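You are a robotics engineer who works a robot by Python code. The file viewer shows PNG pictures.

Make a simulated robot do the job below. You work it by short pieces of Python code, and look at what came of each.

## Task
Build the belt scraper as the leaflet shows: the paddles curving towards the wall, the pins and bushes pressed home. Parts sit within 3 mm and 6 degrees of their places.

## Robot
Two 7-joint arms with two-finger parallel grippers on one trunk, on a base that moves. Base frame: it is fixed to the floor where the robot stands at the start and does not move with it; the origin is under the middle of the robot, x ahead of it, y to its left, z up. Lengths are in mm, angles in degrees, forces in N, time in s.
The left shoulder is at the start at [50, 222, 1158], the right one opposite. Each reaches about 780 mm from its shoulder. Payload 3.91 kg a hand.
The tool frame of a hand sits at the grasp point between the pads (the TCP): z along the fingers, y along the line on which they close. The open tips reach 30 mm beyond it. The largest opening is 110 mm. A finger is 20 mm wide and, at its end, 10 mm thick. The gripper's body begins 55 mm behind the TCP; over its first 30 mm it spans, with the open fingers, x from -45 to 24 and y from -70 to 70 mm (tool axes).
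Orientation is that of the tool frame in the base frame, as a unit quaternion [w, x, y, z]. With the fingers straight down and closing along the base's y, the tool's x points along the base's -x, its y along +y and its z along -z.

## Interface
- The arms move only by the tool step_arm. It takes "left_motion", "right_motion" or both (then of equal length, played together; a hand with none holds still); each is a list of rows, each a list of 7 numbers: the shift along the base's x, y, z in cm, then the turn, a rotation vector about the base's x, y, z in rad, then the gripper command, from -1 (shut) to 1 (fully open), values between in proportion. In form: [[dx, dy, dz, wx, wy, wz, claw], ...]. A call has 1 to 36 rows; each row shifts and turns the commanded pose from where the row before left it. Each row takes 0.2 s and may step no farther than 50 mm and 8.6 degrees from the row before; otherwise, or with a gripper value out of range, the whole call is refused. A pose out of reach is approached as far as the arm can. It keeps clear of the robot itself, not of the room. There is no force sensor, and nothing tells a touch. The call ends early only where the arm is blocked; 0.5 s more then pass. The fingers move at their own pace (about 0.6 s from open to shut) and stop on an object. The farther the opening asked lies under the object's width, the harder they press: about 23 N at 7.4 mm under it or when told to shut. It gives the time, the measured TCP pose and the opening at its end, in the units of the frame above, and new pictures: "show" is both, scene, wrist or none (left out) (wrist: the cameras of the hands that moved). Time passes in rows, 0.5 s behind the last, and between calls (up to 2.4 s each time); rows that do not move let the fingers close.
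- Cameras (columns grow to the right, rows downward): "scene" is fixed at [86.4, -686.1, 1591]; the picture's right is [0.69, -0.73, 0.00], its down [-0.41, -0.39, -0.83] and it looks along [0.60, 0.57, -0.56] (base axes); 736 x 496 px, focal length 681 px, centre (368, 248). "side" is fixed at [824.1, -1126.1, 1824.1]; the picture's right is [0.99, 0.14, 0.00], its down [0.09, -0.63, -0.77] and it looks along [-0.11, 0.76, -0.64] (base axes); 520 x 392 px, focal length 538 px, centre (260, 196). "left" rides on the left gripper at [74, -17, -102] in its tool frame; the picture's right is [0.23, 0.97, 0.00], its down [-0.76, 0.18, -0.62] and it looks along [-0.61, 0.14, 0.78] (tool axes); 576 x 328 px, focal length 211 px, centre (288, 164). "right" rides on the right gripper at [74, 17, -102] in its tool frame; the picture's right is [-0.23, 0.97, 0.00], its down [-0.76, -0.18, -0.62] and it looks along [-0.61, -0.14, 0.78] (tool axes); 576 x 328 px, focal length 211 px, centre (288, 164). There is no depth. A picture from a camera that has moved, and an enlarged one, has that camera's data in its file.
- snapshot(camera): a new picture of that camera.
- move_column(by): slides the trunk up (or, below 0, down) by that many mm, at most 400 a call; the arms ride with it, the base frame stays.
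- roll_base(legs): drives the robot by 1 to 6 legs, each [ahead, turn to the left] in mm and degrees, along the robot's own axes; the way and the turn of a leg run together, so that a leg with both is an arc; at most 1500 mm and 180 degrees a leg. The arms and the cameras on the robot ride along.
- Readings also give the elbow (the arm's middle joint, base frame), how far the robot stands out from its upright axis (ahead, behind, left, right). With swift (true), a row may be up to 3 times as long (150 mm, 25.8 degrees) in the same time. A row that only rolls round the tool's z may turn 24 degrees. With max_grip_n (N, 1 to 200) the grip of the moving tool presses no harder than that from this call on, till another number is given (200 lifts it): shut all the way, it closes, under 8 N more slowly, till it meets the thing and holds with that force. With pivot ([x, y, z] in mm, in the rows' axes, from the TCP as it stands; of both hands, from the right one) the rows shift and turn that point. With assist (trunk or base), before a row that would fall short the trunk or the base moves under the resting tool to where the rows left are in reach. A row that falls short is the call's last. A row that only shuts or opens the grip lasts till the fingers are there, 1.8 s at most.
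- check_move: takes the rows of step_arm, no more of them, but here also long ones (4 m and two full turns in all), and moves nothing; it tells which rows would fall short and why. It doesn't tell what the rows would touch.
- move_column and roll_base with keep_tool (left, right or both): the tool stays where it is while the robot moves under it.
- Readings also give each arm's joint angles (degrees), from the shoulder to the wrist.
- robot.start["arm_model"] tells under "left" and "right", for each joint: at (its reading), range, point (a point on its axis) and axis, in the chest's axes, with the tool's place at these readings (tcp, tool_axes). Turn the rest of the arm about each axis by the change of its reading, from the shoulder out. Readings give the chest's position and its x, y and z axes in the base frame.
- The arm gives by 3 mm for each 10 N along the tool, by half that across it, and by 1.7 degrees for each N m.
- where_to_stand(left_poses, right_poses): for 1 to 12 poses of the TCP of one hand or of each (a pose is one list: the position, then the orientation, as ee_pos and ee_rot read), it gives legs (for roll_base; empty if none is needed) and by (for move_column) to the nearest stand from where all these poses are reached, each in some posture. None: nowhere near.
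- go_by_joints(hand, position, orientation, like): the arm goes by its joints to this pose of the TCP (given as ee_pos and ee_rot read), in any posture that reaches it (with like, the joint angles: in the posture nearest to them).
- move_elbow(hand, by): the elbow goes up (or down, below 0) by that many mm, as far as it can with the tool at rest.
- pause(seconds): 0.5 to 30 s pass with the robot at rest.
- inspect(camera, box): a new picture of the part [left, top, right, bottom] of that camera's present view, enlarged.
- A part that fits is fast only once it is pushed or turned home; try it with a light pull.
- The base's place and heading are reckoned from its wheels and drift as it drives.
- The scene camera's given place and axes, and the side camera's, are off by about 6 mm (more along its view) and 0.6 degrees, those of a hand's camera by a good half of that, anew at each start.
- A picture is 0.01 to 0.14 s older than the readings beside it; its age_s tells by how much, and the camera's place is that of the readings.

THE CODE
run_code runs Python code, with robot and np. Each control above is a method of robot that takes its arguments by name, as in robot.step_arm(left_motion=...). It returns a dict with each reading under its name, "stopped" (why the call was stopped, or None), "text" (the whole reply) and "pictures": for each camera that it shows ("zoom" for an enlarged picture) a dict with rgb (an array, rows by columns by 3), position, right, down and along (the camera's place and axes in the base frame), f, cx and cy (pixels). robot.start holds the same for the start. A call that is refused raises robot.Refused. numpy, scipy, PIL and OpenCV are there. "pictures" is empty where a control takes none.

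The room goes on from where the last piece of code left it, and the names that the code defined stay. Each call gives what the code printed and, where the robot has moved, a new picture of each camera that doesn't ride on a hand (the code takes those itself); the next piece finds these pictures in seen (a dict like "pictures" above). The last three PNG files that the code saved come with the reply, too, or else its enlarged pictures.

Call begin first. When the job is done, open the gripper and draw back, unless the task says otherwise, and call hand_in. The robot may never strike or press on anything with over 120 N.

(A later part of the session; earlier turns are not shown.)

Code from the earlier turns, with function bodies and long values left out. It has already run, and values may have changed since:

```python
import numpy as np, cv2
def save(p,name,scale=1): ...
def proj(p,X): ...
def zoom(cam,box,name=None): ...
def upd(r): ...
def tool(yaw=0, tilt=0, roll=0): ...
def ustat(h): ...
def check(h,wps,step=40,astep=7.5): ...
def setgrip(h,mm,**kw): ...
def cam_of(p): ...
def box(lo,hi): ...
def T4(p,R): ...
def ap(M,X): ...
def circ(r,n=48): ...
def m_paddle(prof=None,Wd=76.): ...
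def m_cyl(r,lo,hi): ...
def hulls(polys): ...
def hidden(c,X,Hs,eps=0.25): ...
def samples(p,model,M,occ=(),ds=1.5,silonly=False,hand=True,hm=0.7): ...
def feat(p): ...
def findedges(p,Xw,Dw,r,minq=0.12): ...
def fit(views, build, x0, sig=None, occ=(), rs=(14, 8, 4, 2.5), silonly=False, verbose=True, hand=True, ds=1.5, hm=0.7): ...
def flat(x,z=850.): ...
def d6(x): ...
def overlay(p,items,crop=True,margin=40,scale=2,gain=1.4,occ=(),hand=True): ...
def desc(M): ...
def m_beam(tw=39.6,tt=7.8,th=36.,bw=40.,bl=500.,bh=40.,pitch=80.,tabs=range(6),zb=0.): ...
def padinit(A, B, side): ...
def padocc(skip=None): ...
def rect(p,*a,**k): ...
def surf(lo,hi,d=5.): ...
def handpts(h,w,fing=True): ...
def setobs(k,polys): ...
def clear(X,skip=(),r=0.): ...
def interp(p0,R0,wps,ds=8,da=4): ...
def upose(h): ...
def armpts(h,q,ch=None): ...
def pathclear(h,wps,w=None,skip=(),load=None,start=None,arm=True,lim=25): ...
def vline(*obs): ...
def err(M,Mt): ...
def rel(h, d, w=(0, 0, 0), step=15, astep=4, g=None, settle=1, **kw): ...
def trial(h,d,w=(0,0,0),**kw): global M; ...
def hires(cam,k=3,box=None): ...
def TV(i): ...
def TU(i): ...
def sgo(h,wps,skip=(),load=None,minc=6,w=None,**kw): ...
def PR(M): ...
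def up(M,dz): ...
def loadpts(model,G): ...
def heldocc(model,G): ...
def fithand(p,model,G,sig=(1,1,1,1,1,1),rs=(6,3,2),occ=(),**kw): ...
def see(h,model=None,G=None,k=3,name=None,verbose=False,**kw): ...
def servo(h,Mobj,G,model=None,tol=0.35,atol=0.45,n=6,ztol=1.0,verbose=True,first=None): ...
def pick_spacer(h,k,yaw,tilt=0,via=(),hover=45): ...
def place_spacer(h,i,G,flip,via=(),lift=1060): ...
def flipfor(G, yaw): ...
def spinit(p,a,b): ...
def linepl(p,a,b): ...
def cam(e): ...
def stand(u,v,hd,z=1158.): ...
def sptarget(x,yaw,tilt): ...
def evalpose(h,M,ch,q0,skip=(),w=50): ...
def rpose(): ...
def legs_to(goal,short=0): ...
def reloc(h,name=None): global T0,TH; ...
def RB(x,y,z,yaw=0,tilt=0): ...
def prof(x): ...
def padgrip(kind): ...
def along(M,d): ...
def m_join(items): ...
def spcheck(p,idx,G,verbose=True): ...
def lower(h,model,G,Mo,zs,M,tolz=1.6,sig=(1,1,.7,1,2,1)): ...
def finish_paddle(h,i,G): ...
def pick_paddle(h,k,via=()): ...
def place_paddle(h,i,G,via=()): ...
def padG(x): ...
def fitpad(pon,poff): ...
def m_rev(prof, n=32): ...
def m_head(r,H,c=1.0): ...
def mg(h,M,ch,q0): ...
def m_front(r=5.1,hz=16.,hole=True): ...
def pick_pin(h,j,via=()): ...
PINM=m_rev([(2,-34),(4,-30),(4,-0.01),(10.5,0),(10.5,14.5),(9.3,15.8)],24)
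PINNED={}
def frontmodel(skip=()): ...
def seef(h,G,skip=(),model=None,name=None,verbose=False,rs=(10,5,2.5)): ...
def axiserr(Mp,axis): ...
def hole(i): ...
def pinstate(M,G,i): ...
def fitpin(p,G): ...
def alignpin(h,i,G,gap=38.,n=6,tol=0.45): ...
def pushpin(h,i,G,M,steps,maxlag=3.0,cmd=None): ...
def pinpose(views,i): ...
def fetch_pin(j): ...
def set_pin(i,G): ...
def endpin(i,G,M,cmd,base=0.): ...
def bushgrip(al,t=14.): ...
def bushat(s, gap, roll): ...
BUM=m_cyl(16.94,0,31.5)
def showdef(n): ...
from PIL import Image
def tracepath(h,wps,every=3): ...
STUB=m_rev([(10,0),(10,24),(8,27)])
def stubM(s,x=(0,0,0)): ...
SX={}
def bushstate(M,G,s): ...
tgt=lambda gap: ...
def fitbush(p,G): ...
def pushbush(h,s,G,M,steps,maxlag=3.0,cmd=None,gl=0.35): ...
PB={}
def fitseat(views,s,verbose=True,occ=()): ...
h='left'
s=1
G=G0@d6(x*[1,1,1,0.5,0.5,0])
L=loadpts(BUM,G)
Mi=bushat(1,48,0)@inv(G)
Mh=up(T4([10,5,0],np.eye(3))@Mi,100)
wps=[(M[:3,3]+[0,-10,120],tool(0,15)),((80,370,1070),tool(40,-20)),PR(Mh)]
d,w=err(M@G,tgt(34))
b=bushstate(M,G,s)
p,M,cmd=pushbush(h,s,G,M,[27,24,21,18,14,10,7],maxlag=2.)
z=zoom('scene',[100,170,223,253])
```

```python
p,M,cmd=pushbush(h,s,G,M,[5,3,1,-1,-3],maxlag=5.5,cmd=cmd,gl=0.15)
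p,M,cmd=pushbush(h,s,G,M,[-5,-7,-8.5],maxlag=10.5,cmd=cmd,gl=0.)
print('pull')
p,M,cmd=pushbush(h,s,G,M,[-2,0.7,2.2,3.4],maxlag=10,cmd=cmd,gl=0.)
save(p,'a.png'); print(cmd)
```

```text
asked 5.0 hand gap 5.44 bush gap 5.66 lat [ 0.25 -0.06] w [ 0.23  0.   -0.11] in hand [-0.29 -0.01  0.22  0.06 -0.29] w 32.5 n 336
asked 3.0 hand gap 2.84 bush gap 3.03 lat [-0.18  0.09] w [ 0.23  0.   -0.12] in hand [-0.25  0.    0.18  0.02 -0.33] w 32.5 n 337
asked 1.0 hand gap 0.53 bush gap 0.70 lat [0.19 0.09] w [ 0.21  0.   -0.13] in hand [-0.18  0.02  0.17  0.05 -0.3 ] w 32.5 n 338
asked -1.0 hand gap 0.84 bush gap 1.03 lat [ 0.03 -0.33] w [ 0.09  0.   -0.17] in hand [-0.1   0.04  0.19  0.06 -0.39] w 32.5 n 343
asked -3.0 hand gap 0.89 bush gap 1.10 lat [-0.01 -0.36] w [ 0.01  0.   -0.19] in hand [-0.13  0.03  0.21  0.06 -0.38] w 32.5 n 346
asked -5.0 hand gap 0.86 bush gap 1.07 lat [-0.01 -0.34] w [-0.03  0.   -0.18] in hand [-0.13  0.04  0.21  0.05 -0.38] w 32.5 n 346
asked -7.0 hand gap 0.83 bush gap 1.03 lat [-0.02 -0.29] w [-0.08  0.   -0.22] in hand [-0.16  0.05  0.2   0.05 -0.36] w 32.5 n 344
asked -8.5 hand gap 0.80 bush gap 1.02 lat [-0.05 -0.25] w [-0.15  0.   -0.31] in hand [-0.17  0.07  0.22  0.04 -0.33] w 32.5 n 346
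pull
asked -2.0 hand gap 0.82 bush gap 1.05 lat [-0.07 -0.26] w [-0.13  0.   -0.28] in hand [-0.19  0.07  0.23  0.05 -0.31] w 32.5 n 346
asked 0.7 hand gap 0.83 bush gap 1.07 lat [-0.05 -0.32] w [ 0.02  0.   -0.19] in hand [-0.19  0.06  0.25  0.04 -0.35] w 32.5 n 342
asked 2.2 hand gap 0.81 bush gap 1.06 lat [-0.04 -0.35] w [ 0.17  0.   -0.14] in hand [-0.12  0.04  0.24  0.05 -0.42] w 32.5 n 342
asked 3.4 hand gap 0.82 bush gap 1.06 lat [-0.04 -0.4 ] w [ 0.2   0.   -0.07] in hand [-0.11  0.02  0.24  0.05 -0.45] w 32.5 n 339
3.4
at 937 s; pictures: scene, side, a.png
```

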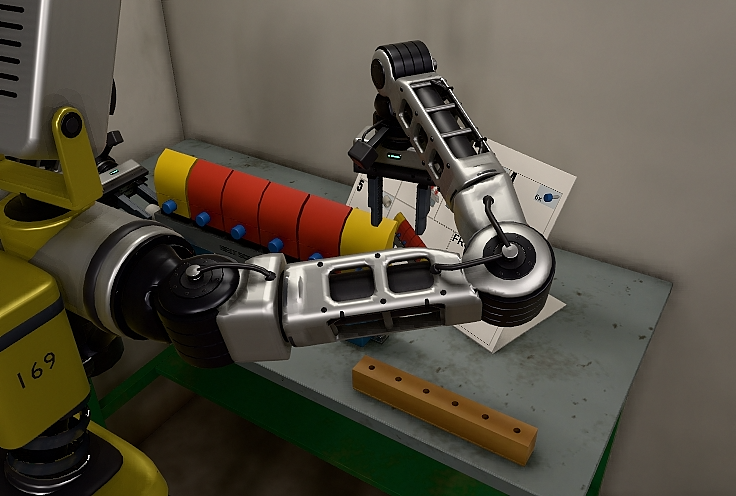

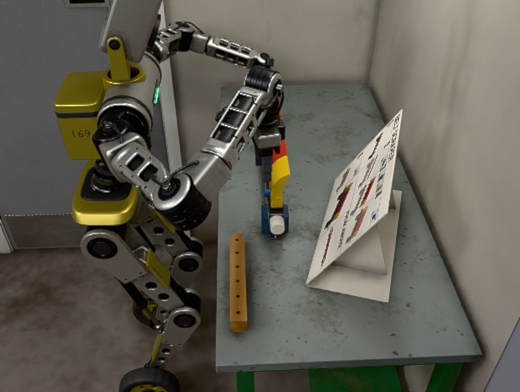

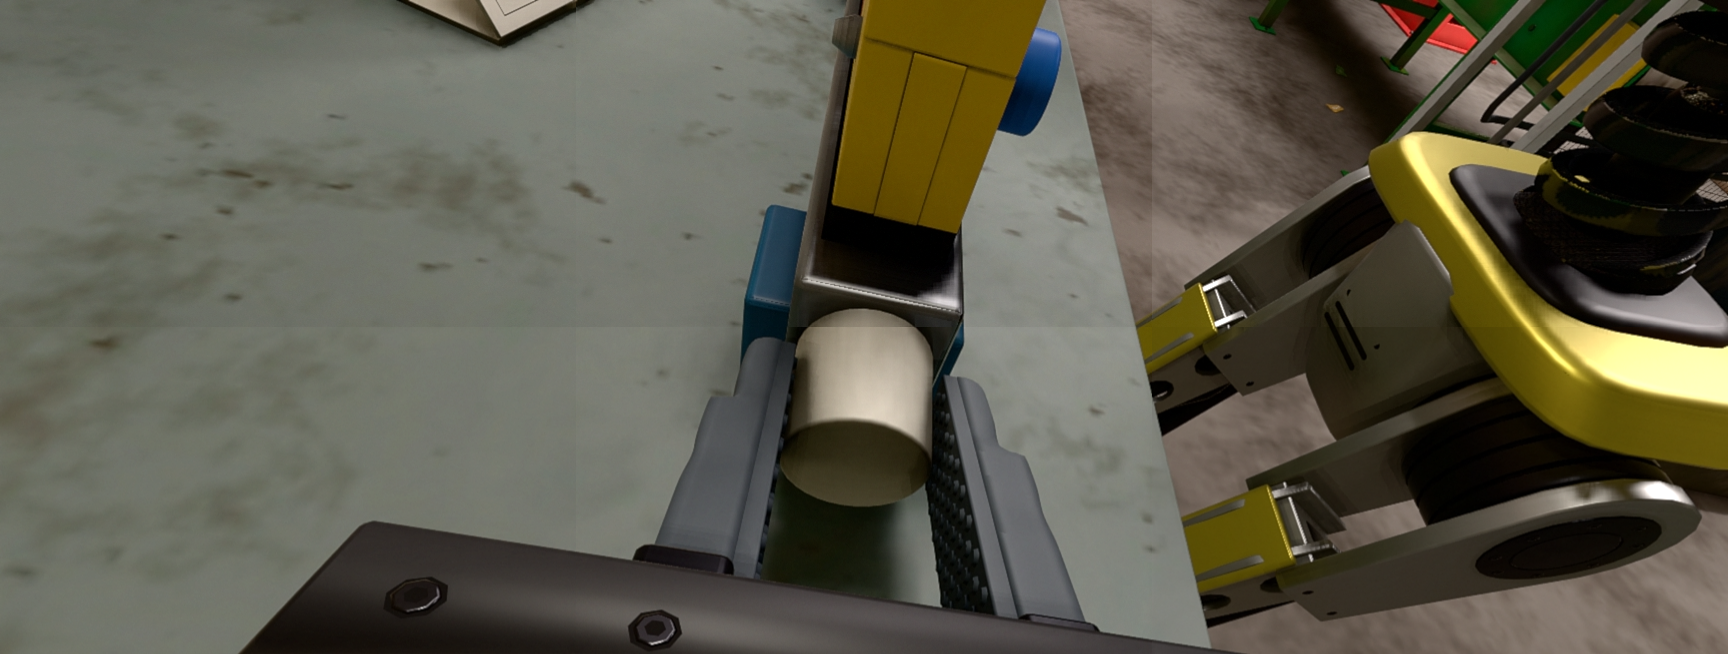

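```python
p,M,cmd=pushbush(h,s,G,M,[-6,0.5],maxlag=10,cmd=cmd,gl=0.)
setgrip(h,40); setgrip(h,52)
rel(h,[0,38,8],step=8)
p,M=see(h,verbose=True); PB[s]=[p]
setobs('bushL',[ap(bushat(1,1,0),BUM['S'][0])])
p0,R0=upose(h)
wps=[(p0+[0,12,20],R0),PR(Mh),((-30,330,1100),tool(30,-15)),((-60,270,1060),tool(0,8))]
print(tracepath(h,wps),pathclear(h,wps,lim=70))
sgo(h,wps,step=30,astep=6)
p,M=see(h,name='a.png',verbose=True)
if p['loc']: PB[s].append(p)
x=fitseat(PB[s],s)
c=proj(p,np.array([[0,258,930.]]))[0]/3
z=zoom(h,[c[0]-48,c[1]-27,c[0]+48,c[1]+27]); save(z,'b.png',2); print(cam_of(p)[0])
```

```text
asked -6.0 hand gap 0.79 bush gap 1.04 lat [-0.04 -0.32] w [-0.03  0.   -0.25] in hand [-0.16  0.07  0.24  0.06 -0.39] w 32.5 n 345
asked 0.5 hand gap 0.80 bush gap 1.03 lat [-0.05 -0.32] w [ 0.1   0.   -0.18] in hand [-0.14  0.05  0.24  0.05 -0.38] w 32.5 n 342
left width 39.6
left width 51.6
loc n=346 res 0.06 shift [-0.87 -1.56 -0.04 -0.01 -0.14  0.03] sd [0.22 0.12 0.11]
(array([106.,  74., -86., 129.,  99., -97.,  55.]), 2.0, 0.0) {'pad5': 17.0, 'bushL': 21.1, 'beam': 22.7, 'head5': 49.4, 'arm-door': 55.1, 'arm-wallL': 67.8, 'wallL': 68.2, 'pad4': 69.3}
clear {'pad5': 17.0, 'bushL': 21.1, 'beam': 22.7}
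left uvz=[ -61.15  270.29 1058.  ] z=[0.133, 0.003, -0.991] x=[-0.991, 0.004, -0.133] w=51.6 j=[96.1, 74.2, -77.1, 129.1, 96.8, -99.2, 55.0] elb=[-257.44  490.18 1176.8 ] chest=[-405.07  -13.4  1160.8 ] err 2.3 0.5
loc n=736 res 0.06 shift [-0.34 -1.43  0.53  0.07  0.01 -0.06] sd [0.09 0.08 0.06]
fit [-0.27 -0.01  0.45  0.34  0.51] n=332 res 0.33 px inl 0.95 sd [0.09 0.06 0.06 0.2  0.29]
[-146.62  251.7  1151.57]
at 949 s; pictures: scene, side, a.png, b.png
```

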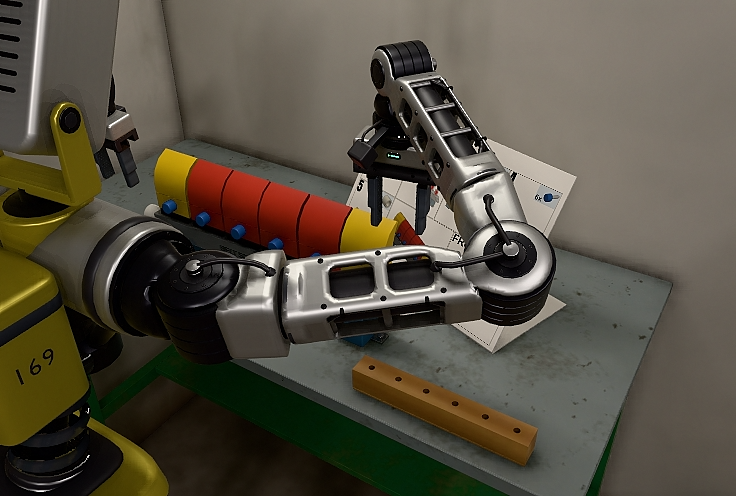

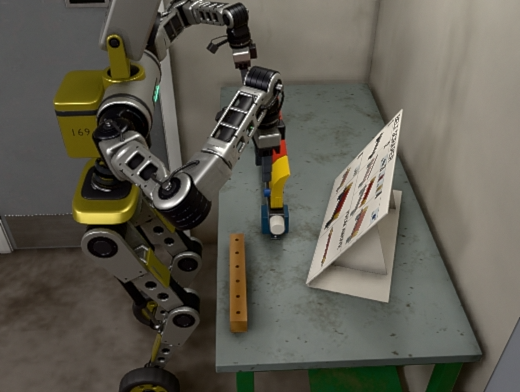

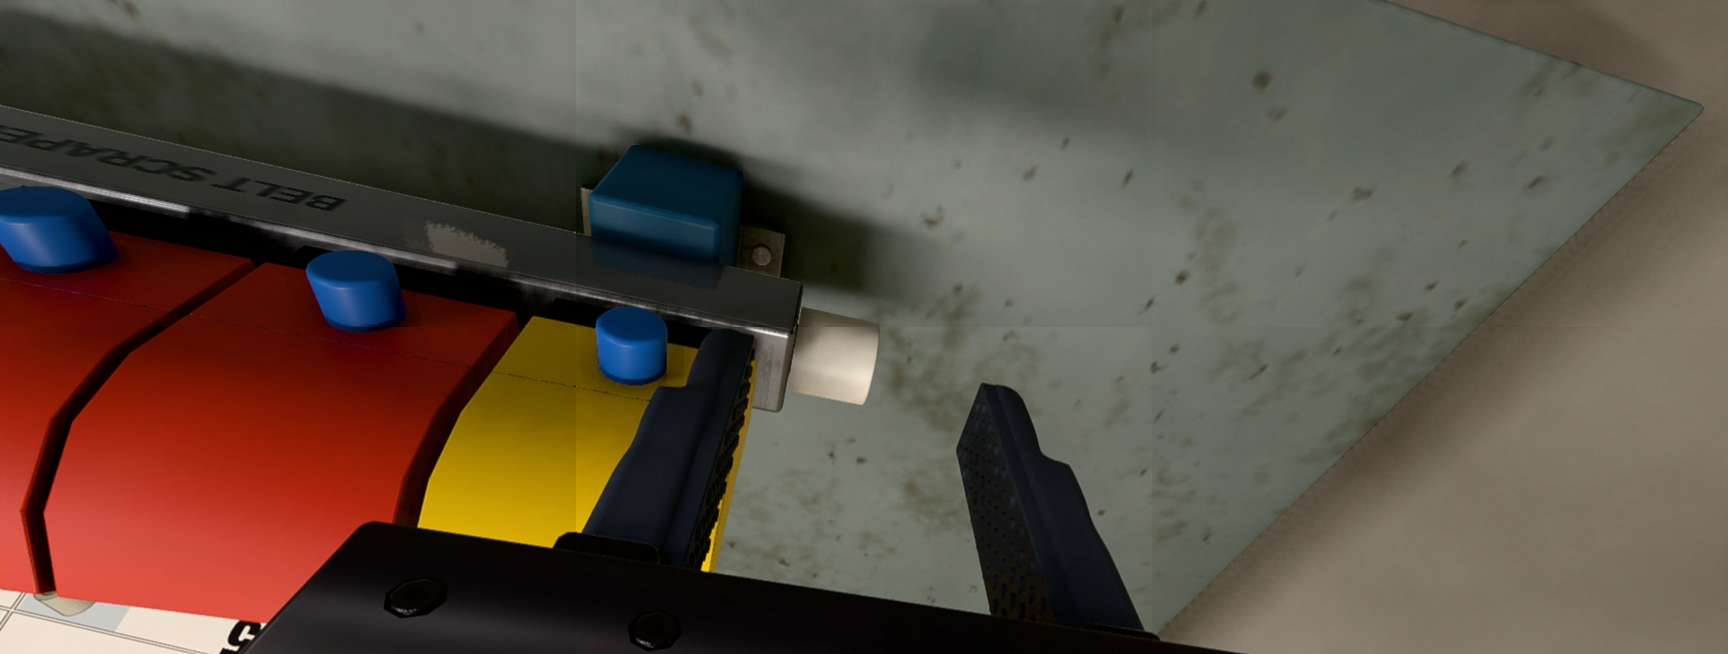

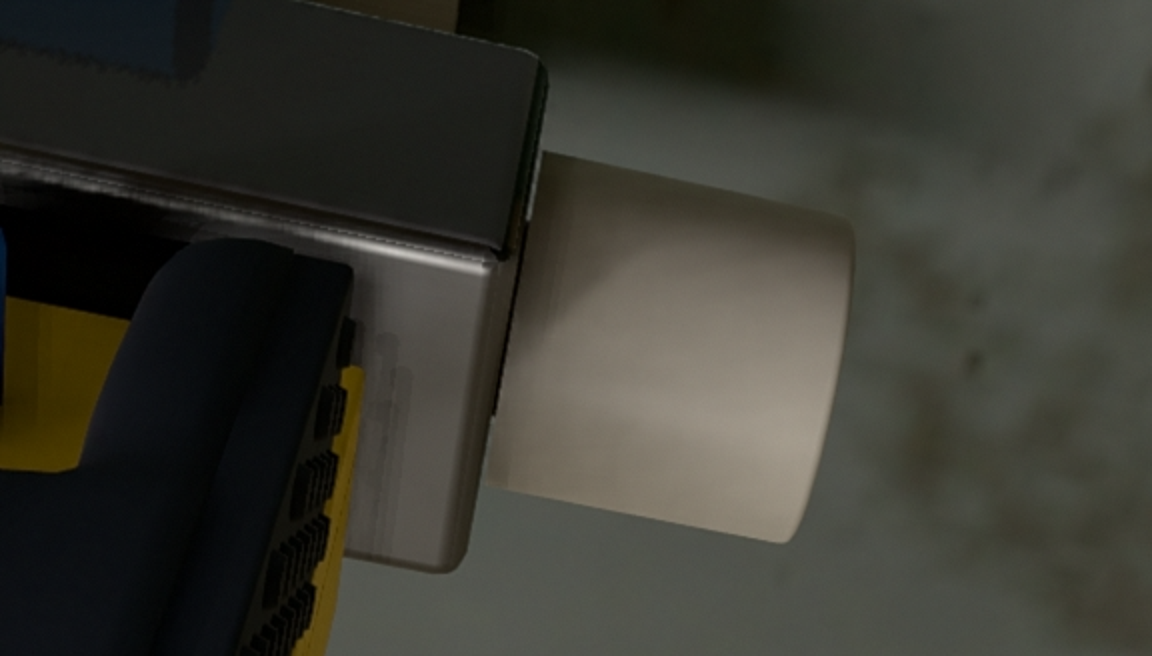

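```python
sgo('left',[((-60,250,1130),tool(-5,15)),((-50,60,1215),tool(-10,20))])
setgrip('left',110); 
sgo('right',[((-60,-290,1170),tool(10,15))]) if 'every row' in check('right',[((-60,-290,1170),tool(10,15))])['text'] else print('skip')
setgrip('right',110)
p,M=see('left',name='a.png',verbose=True)
z=zoom('side',[180,70,420,250]); save(z,'b.png',2)
print(ustat('left')); print(ustat('right'))
```

```text
clear {'pad5': 22.2}
left uvz=[ -49.5    59.67 1214.8 ] z=[0.338, -0.059, -0.939] x=[-0.926, 0.161, -0.343] w=51.6 j=[121.0, 30.2, -74.5, 111.1, 107.6, -102.3, 75.3] elb=[-129.31  344.4  1298.7 ] chest=[-402.8   -12.73 1158.3 ] err 0.6 0.2
left width 110.1
right uvz=[ -60.94 -290.21 1171.3 ] z=[0.254, 0.048, -0.966] x=[-0.95, -0.174, -0.259] w=51.5 j=[110.8, 70.3, -69.4, 122.0, 107.9, -108.7, 45.9] elb=[-244.63 -507.47 1207.  ] chest=[-404.05  -12.89 1159.3 ] err 1.6 0.4
right width 110.0
loc n=1162 res 0.07 shift [ 0.24 -2.63  0.39  0.07  0.02  0.04] sd [0.06 0.07 0.05]
left uvz=[ -49.34   59.95 1214.4 ] z=[0.337, -0.061, -0.939] x=[-0.926, 0.16, -0.343] w=110.1 j=[121.5, 30.6, -75.4, 111.4, 107.9, -101.5, 75.1] elb=[-130.52  344.95 1303.8 ] chest=[-404.15  -12.87 1159.3 ]
right uvz=[ -61.16 -289.76 1171.4 ] z=[0.254, 0.048, -0.966] x=[-0.95, -0.174, -0.259] w=110.0 j=[110.8, 70.2, -69.3, 122.0, 107.9, -108.7, 46.0] elb=[-245.32 -504.78 1206.7 ] chest=[-404.15  -12.87 1159.3 ]
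at 954 s; pictures: scene, side, a.png, b.png
```

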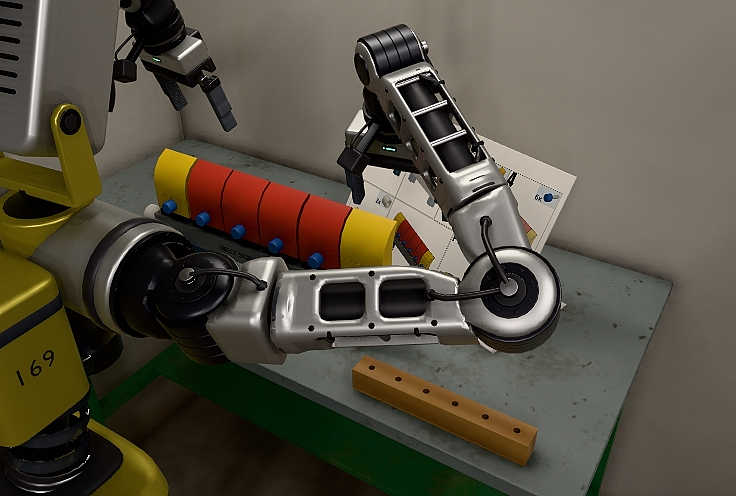

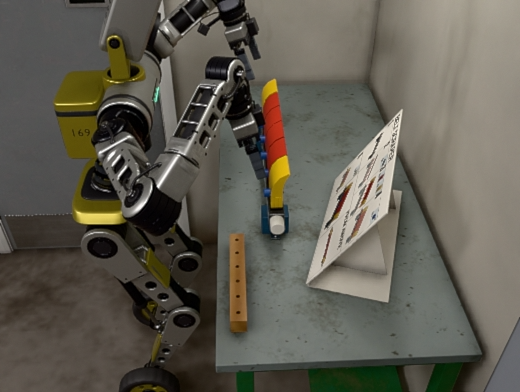

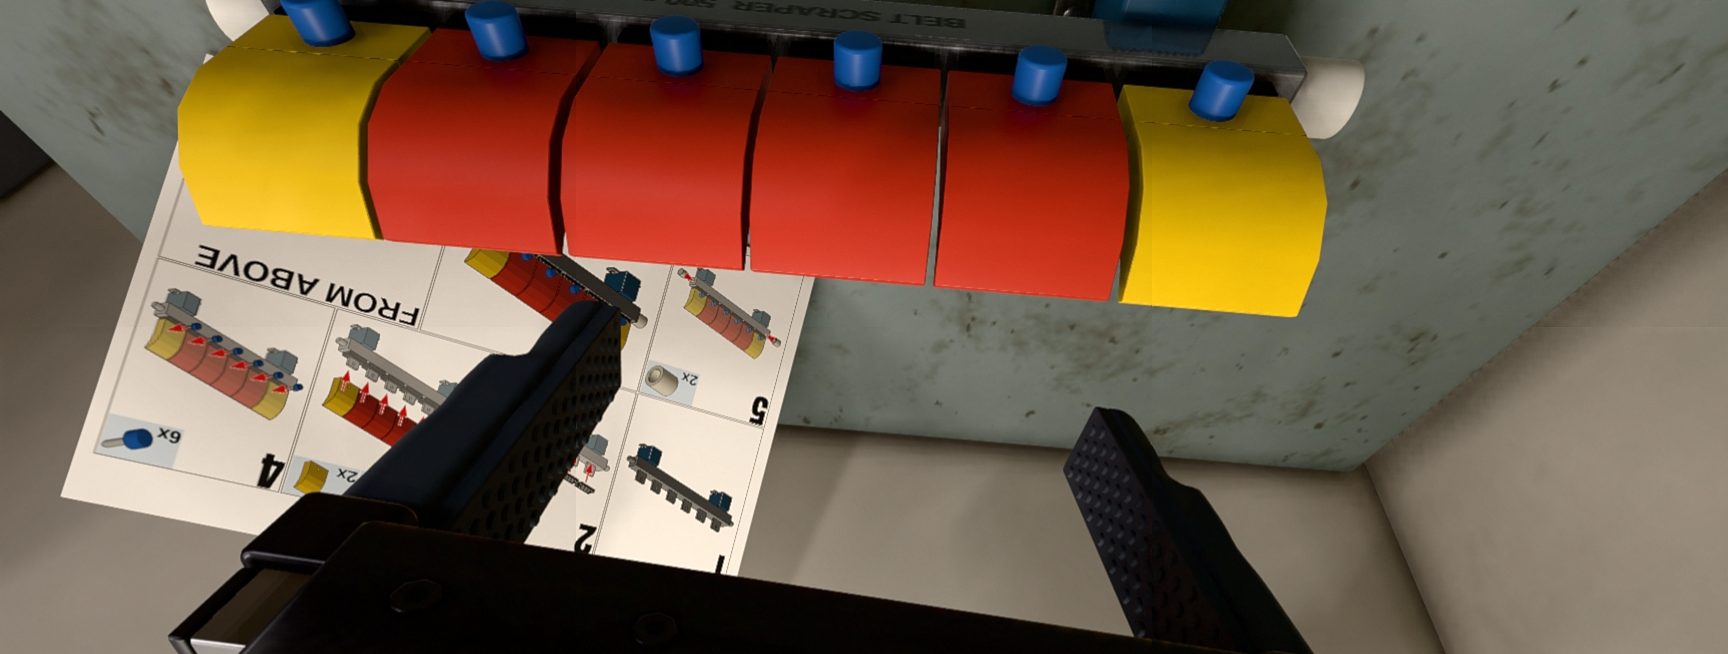

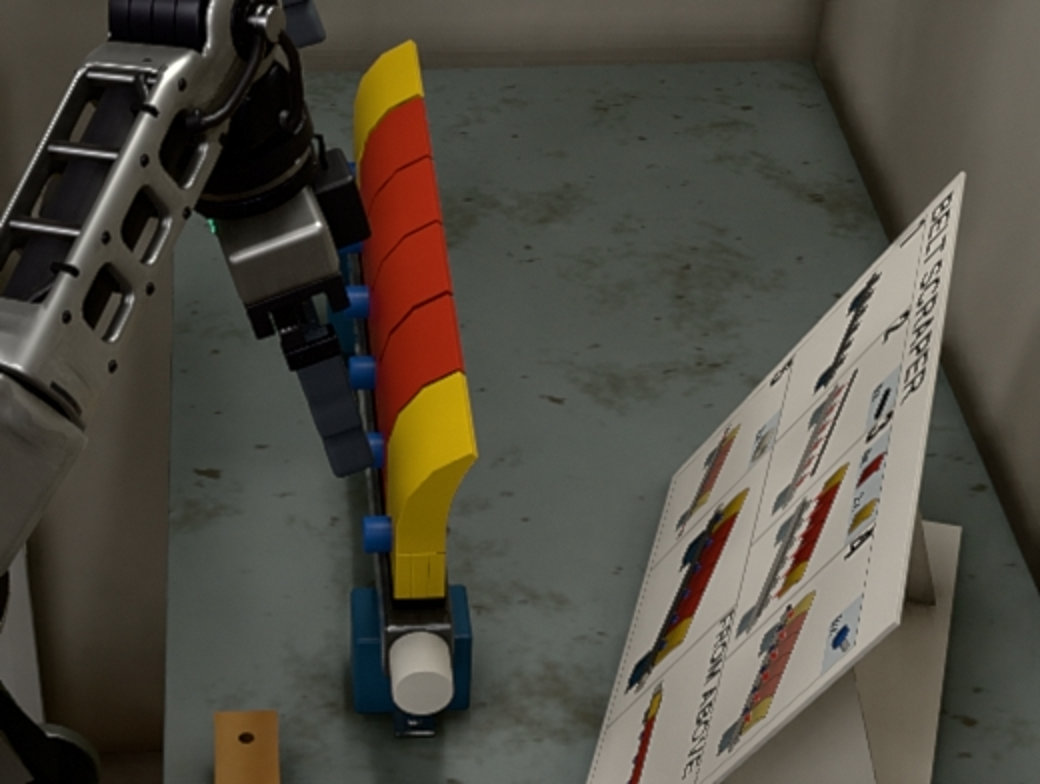

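```python
r=robot.roll_base(legs=[[-130,0]]); upd(r); print(r['stopped'])
q=reloc('left')
pl,Ml=see('left',name='a.png',verbose=True)
for i,Mx in PINNED.items():
    x=fit([pl],lambda x,p:(m_cyl(PINM_R,0,PINM_H) if 'PINM_R' in globals() else PINM,Mx@d6(np.r_[x,0,0,0])),np.zeros(3),sig=(.3,.3,3),rs=(5,2.5),silonly=True,verbose=False,ds=0.8,occ=[box(-14,40,-240,240,962,1000)] if False else ())
    print(i,np.round(Mx[:3,3],1),np.round(x,2),fit.last['n'],round(fit.last['inl'],2))
for s_ in (-1,1): print(s_,fitseat([pl],s_,verbose=False))
z=zoom('scene',[130,90,600,410]); save(z,'b.png',2)
print(ustat('left')); print(ustat('right'))
```

```text
None
coarse 325 316
loc n=1686 res 0.07 shift [ 0.98 -0.75 -0.16  0.05  0.08  0.03] sd [0.04 0.05 0.04]
robot was [-533.41  -13.78    0.26] is [-531.84  -15.68    0.22]
loc n=1709 res 0.07 shift [ 0.01 -0.03 -0.19  0.05  0.07  0.  ] sd [0.04 0.05 0.04]
0 [ -14.  -200.3  978.2] [ 0.11 -0.13 -0.51] 136 0.93
1 [ -13.1 -120.5  978.2] [-0.03  0.04  0.52] 86 0.98
2 [-14.  -40.1 978.2] [ 0.13 -0.33 -0.48] 138 0.87
3 [-13.4  39.7 978.2] [ 0.05 -0.18  0.01] 131 0.92
4 [-13.7 119.7 978.2] [ 0.03  0.03 -0.15] 141 0.91
5 [-13.5 200.5 978.2] [ 0.02 -0.04 -0.26] 136 0.89
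-1 [ 0.04 -0.07  0.59 -0.59  0.34]
1 [-0.42 -0.18  0.19  0.19  0.51]
left uvz=[-181.24   58.04 1214.9 ] z=[0.335, -0.061, -0.94] x=[-0.926, 0.161, -0.341] w=110.1 j=[121.5, 30.6, -75.4, 111.4, 107.9, -101.5, 75.1] elb=[-263.42  344.76 1302.9 ] chest=[-534.39  -13.64 1158.8 ]
right uvz=[-191.02 -293.03 1170.4 ] z=[0.254, 0.047, -0.966] x=[-0.95, -0.173, -0.259] w=110.0 j=[110.7, 70.3, -69.3, 122.1, 107.9, -108.7, 46.0] elb=[-373.57 -511.84 1209.  ] chest=[-534.39  -13.64 1158.8 ]
at 957 s; pictures: scene, side, a.png, b.png
```

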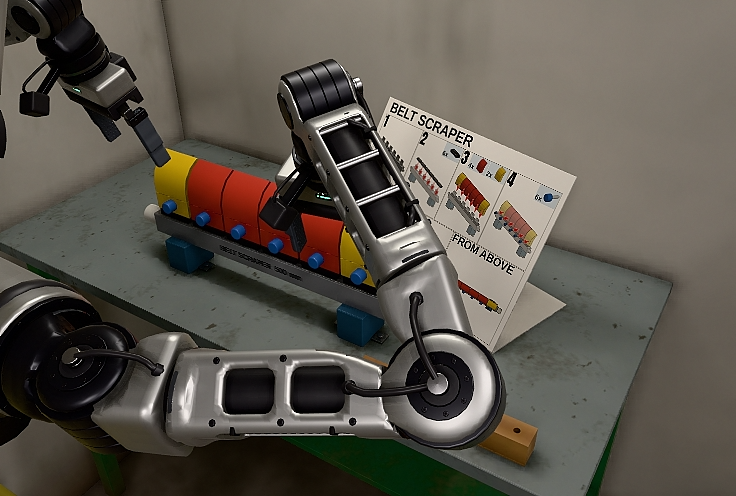

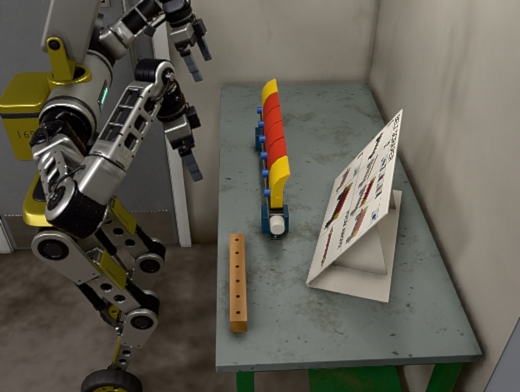

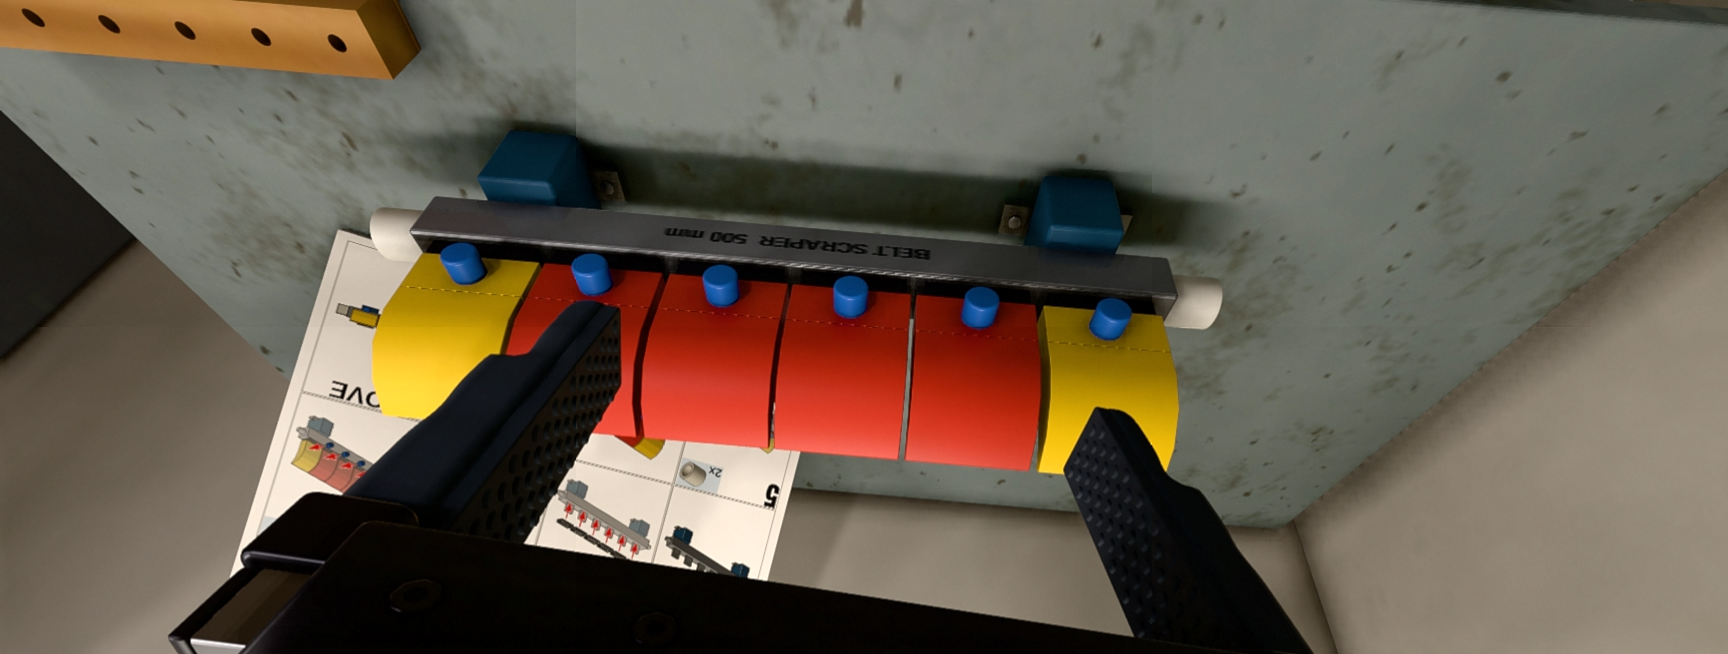

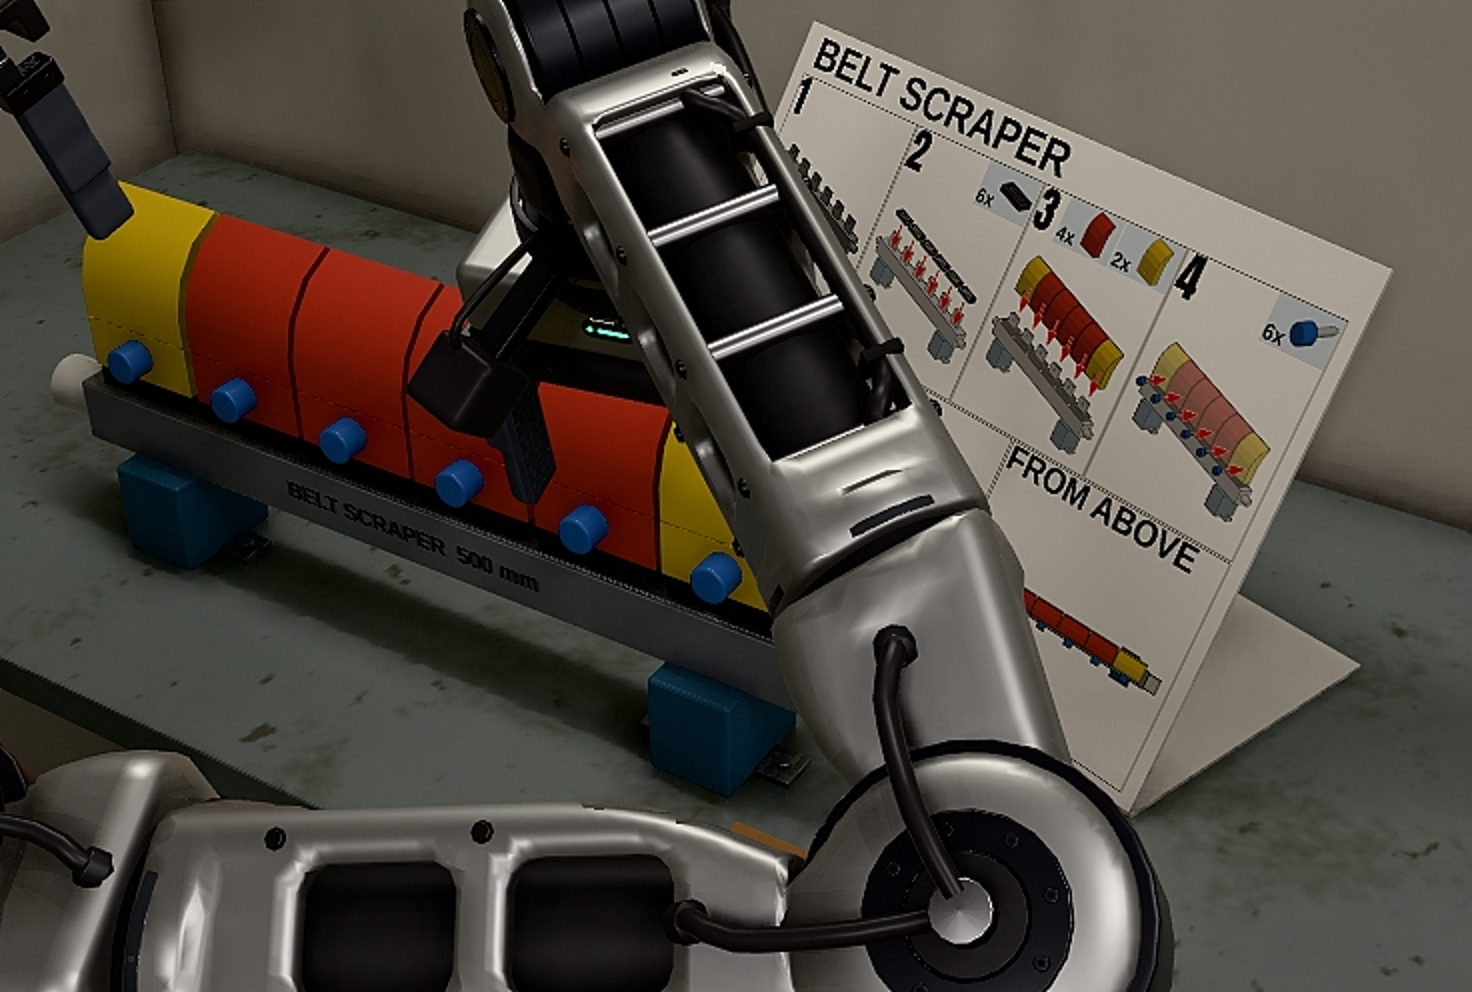

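Request:
hand_in()

```text
Handed in.
```

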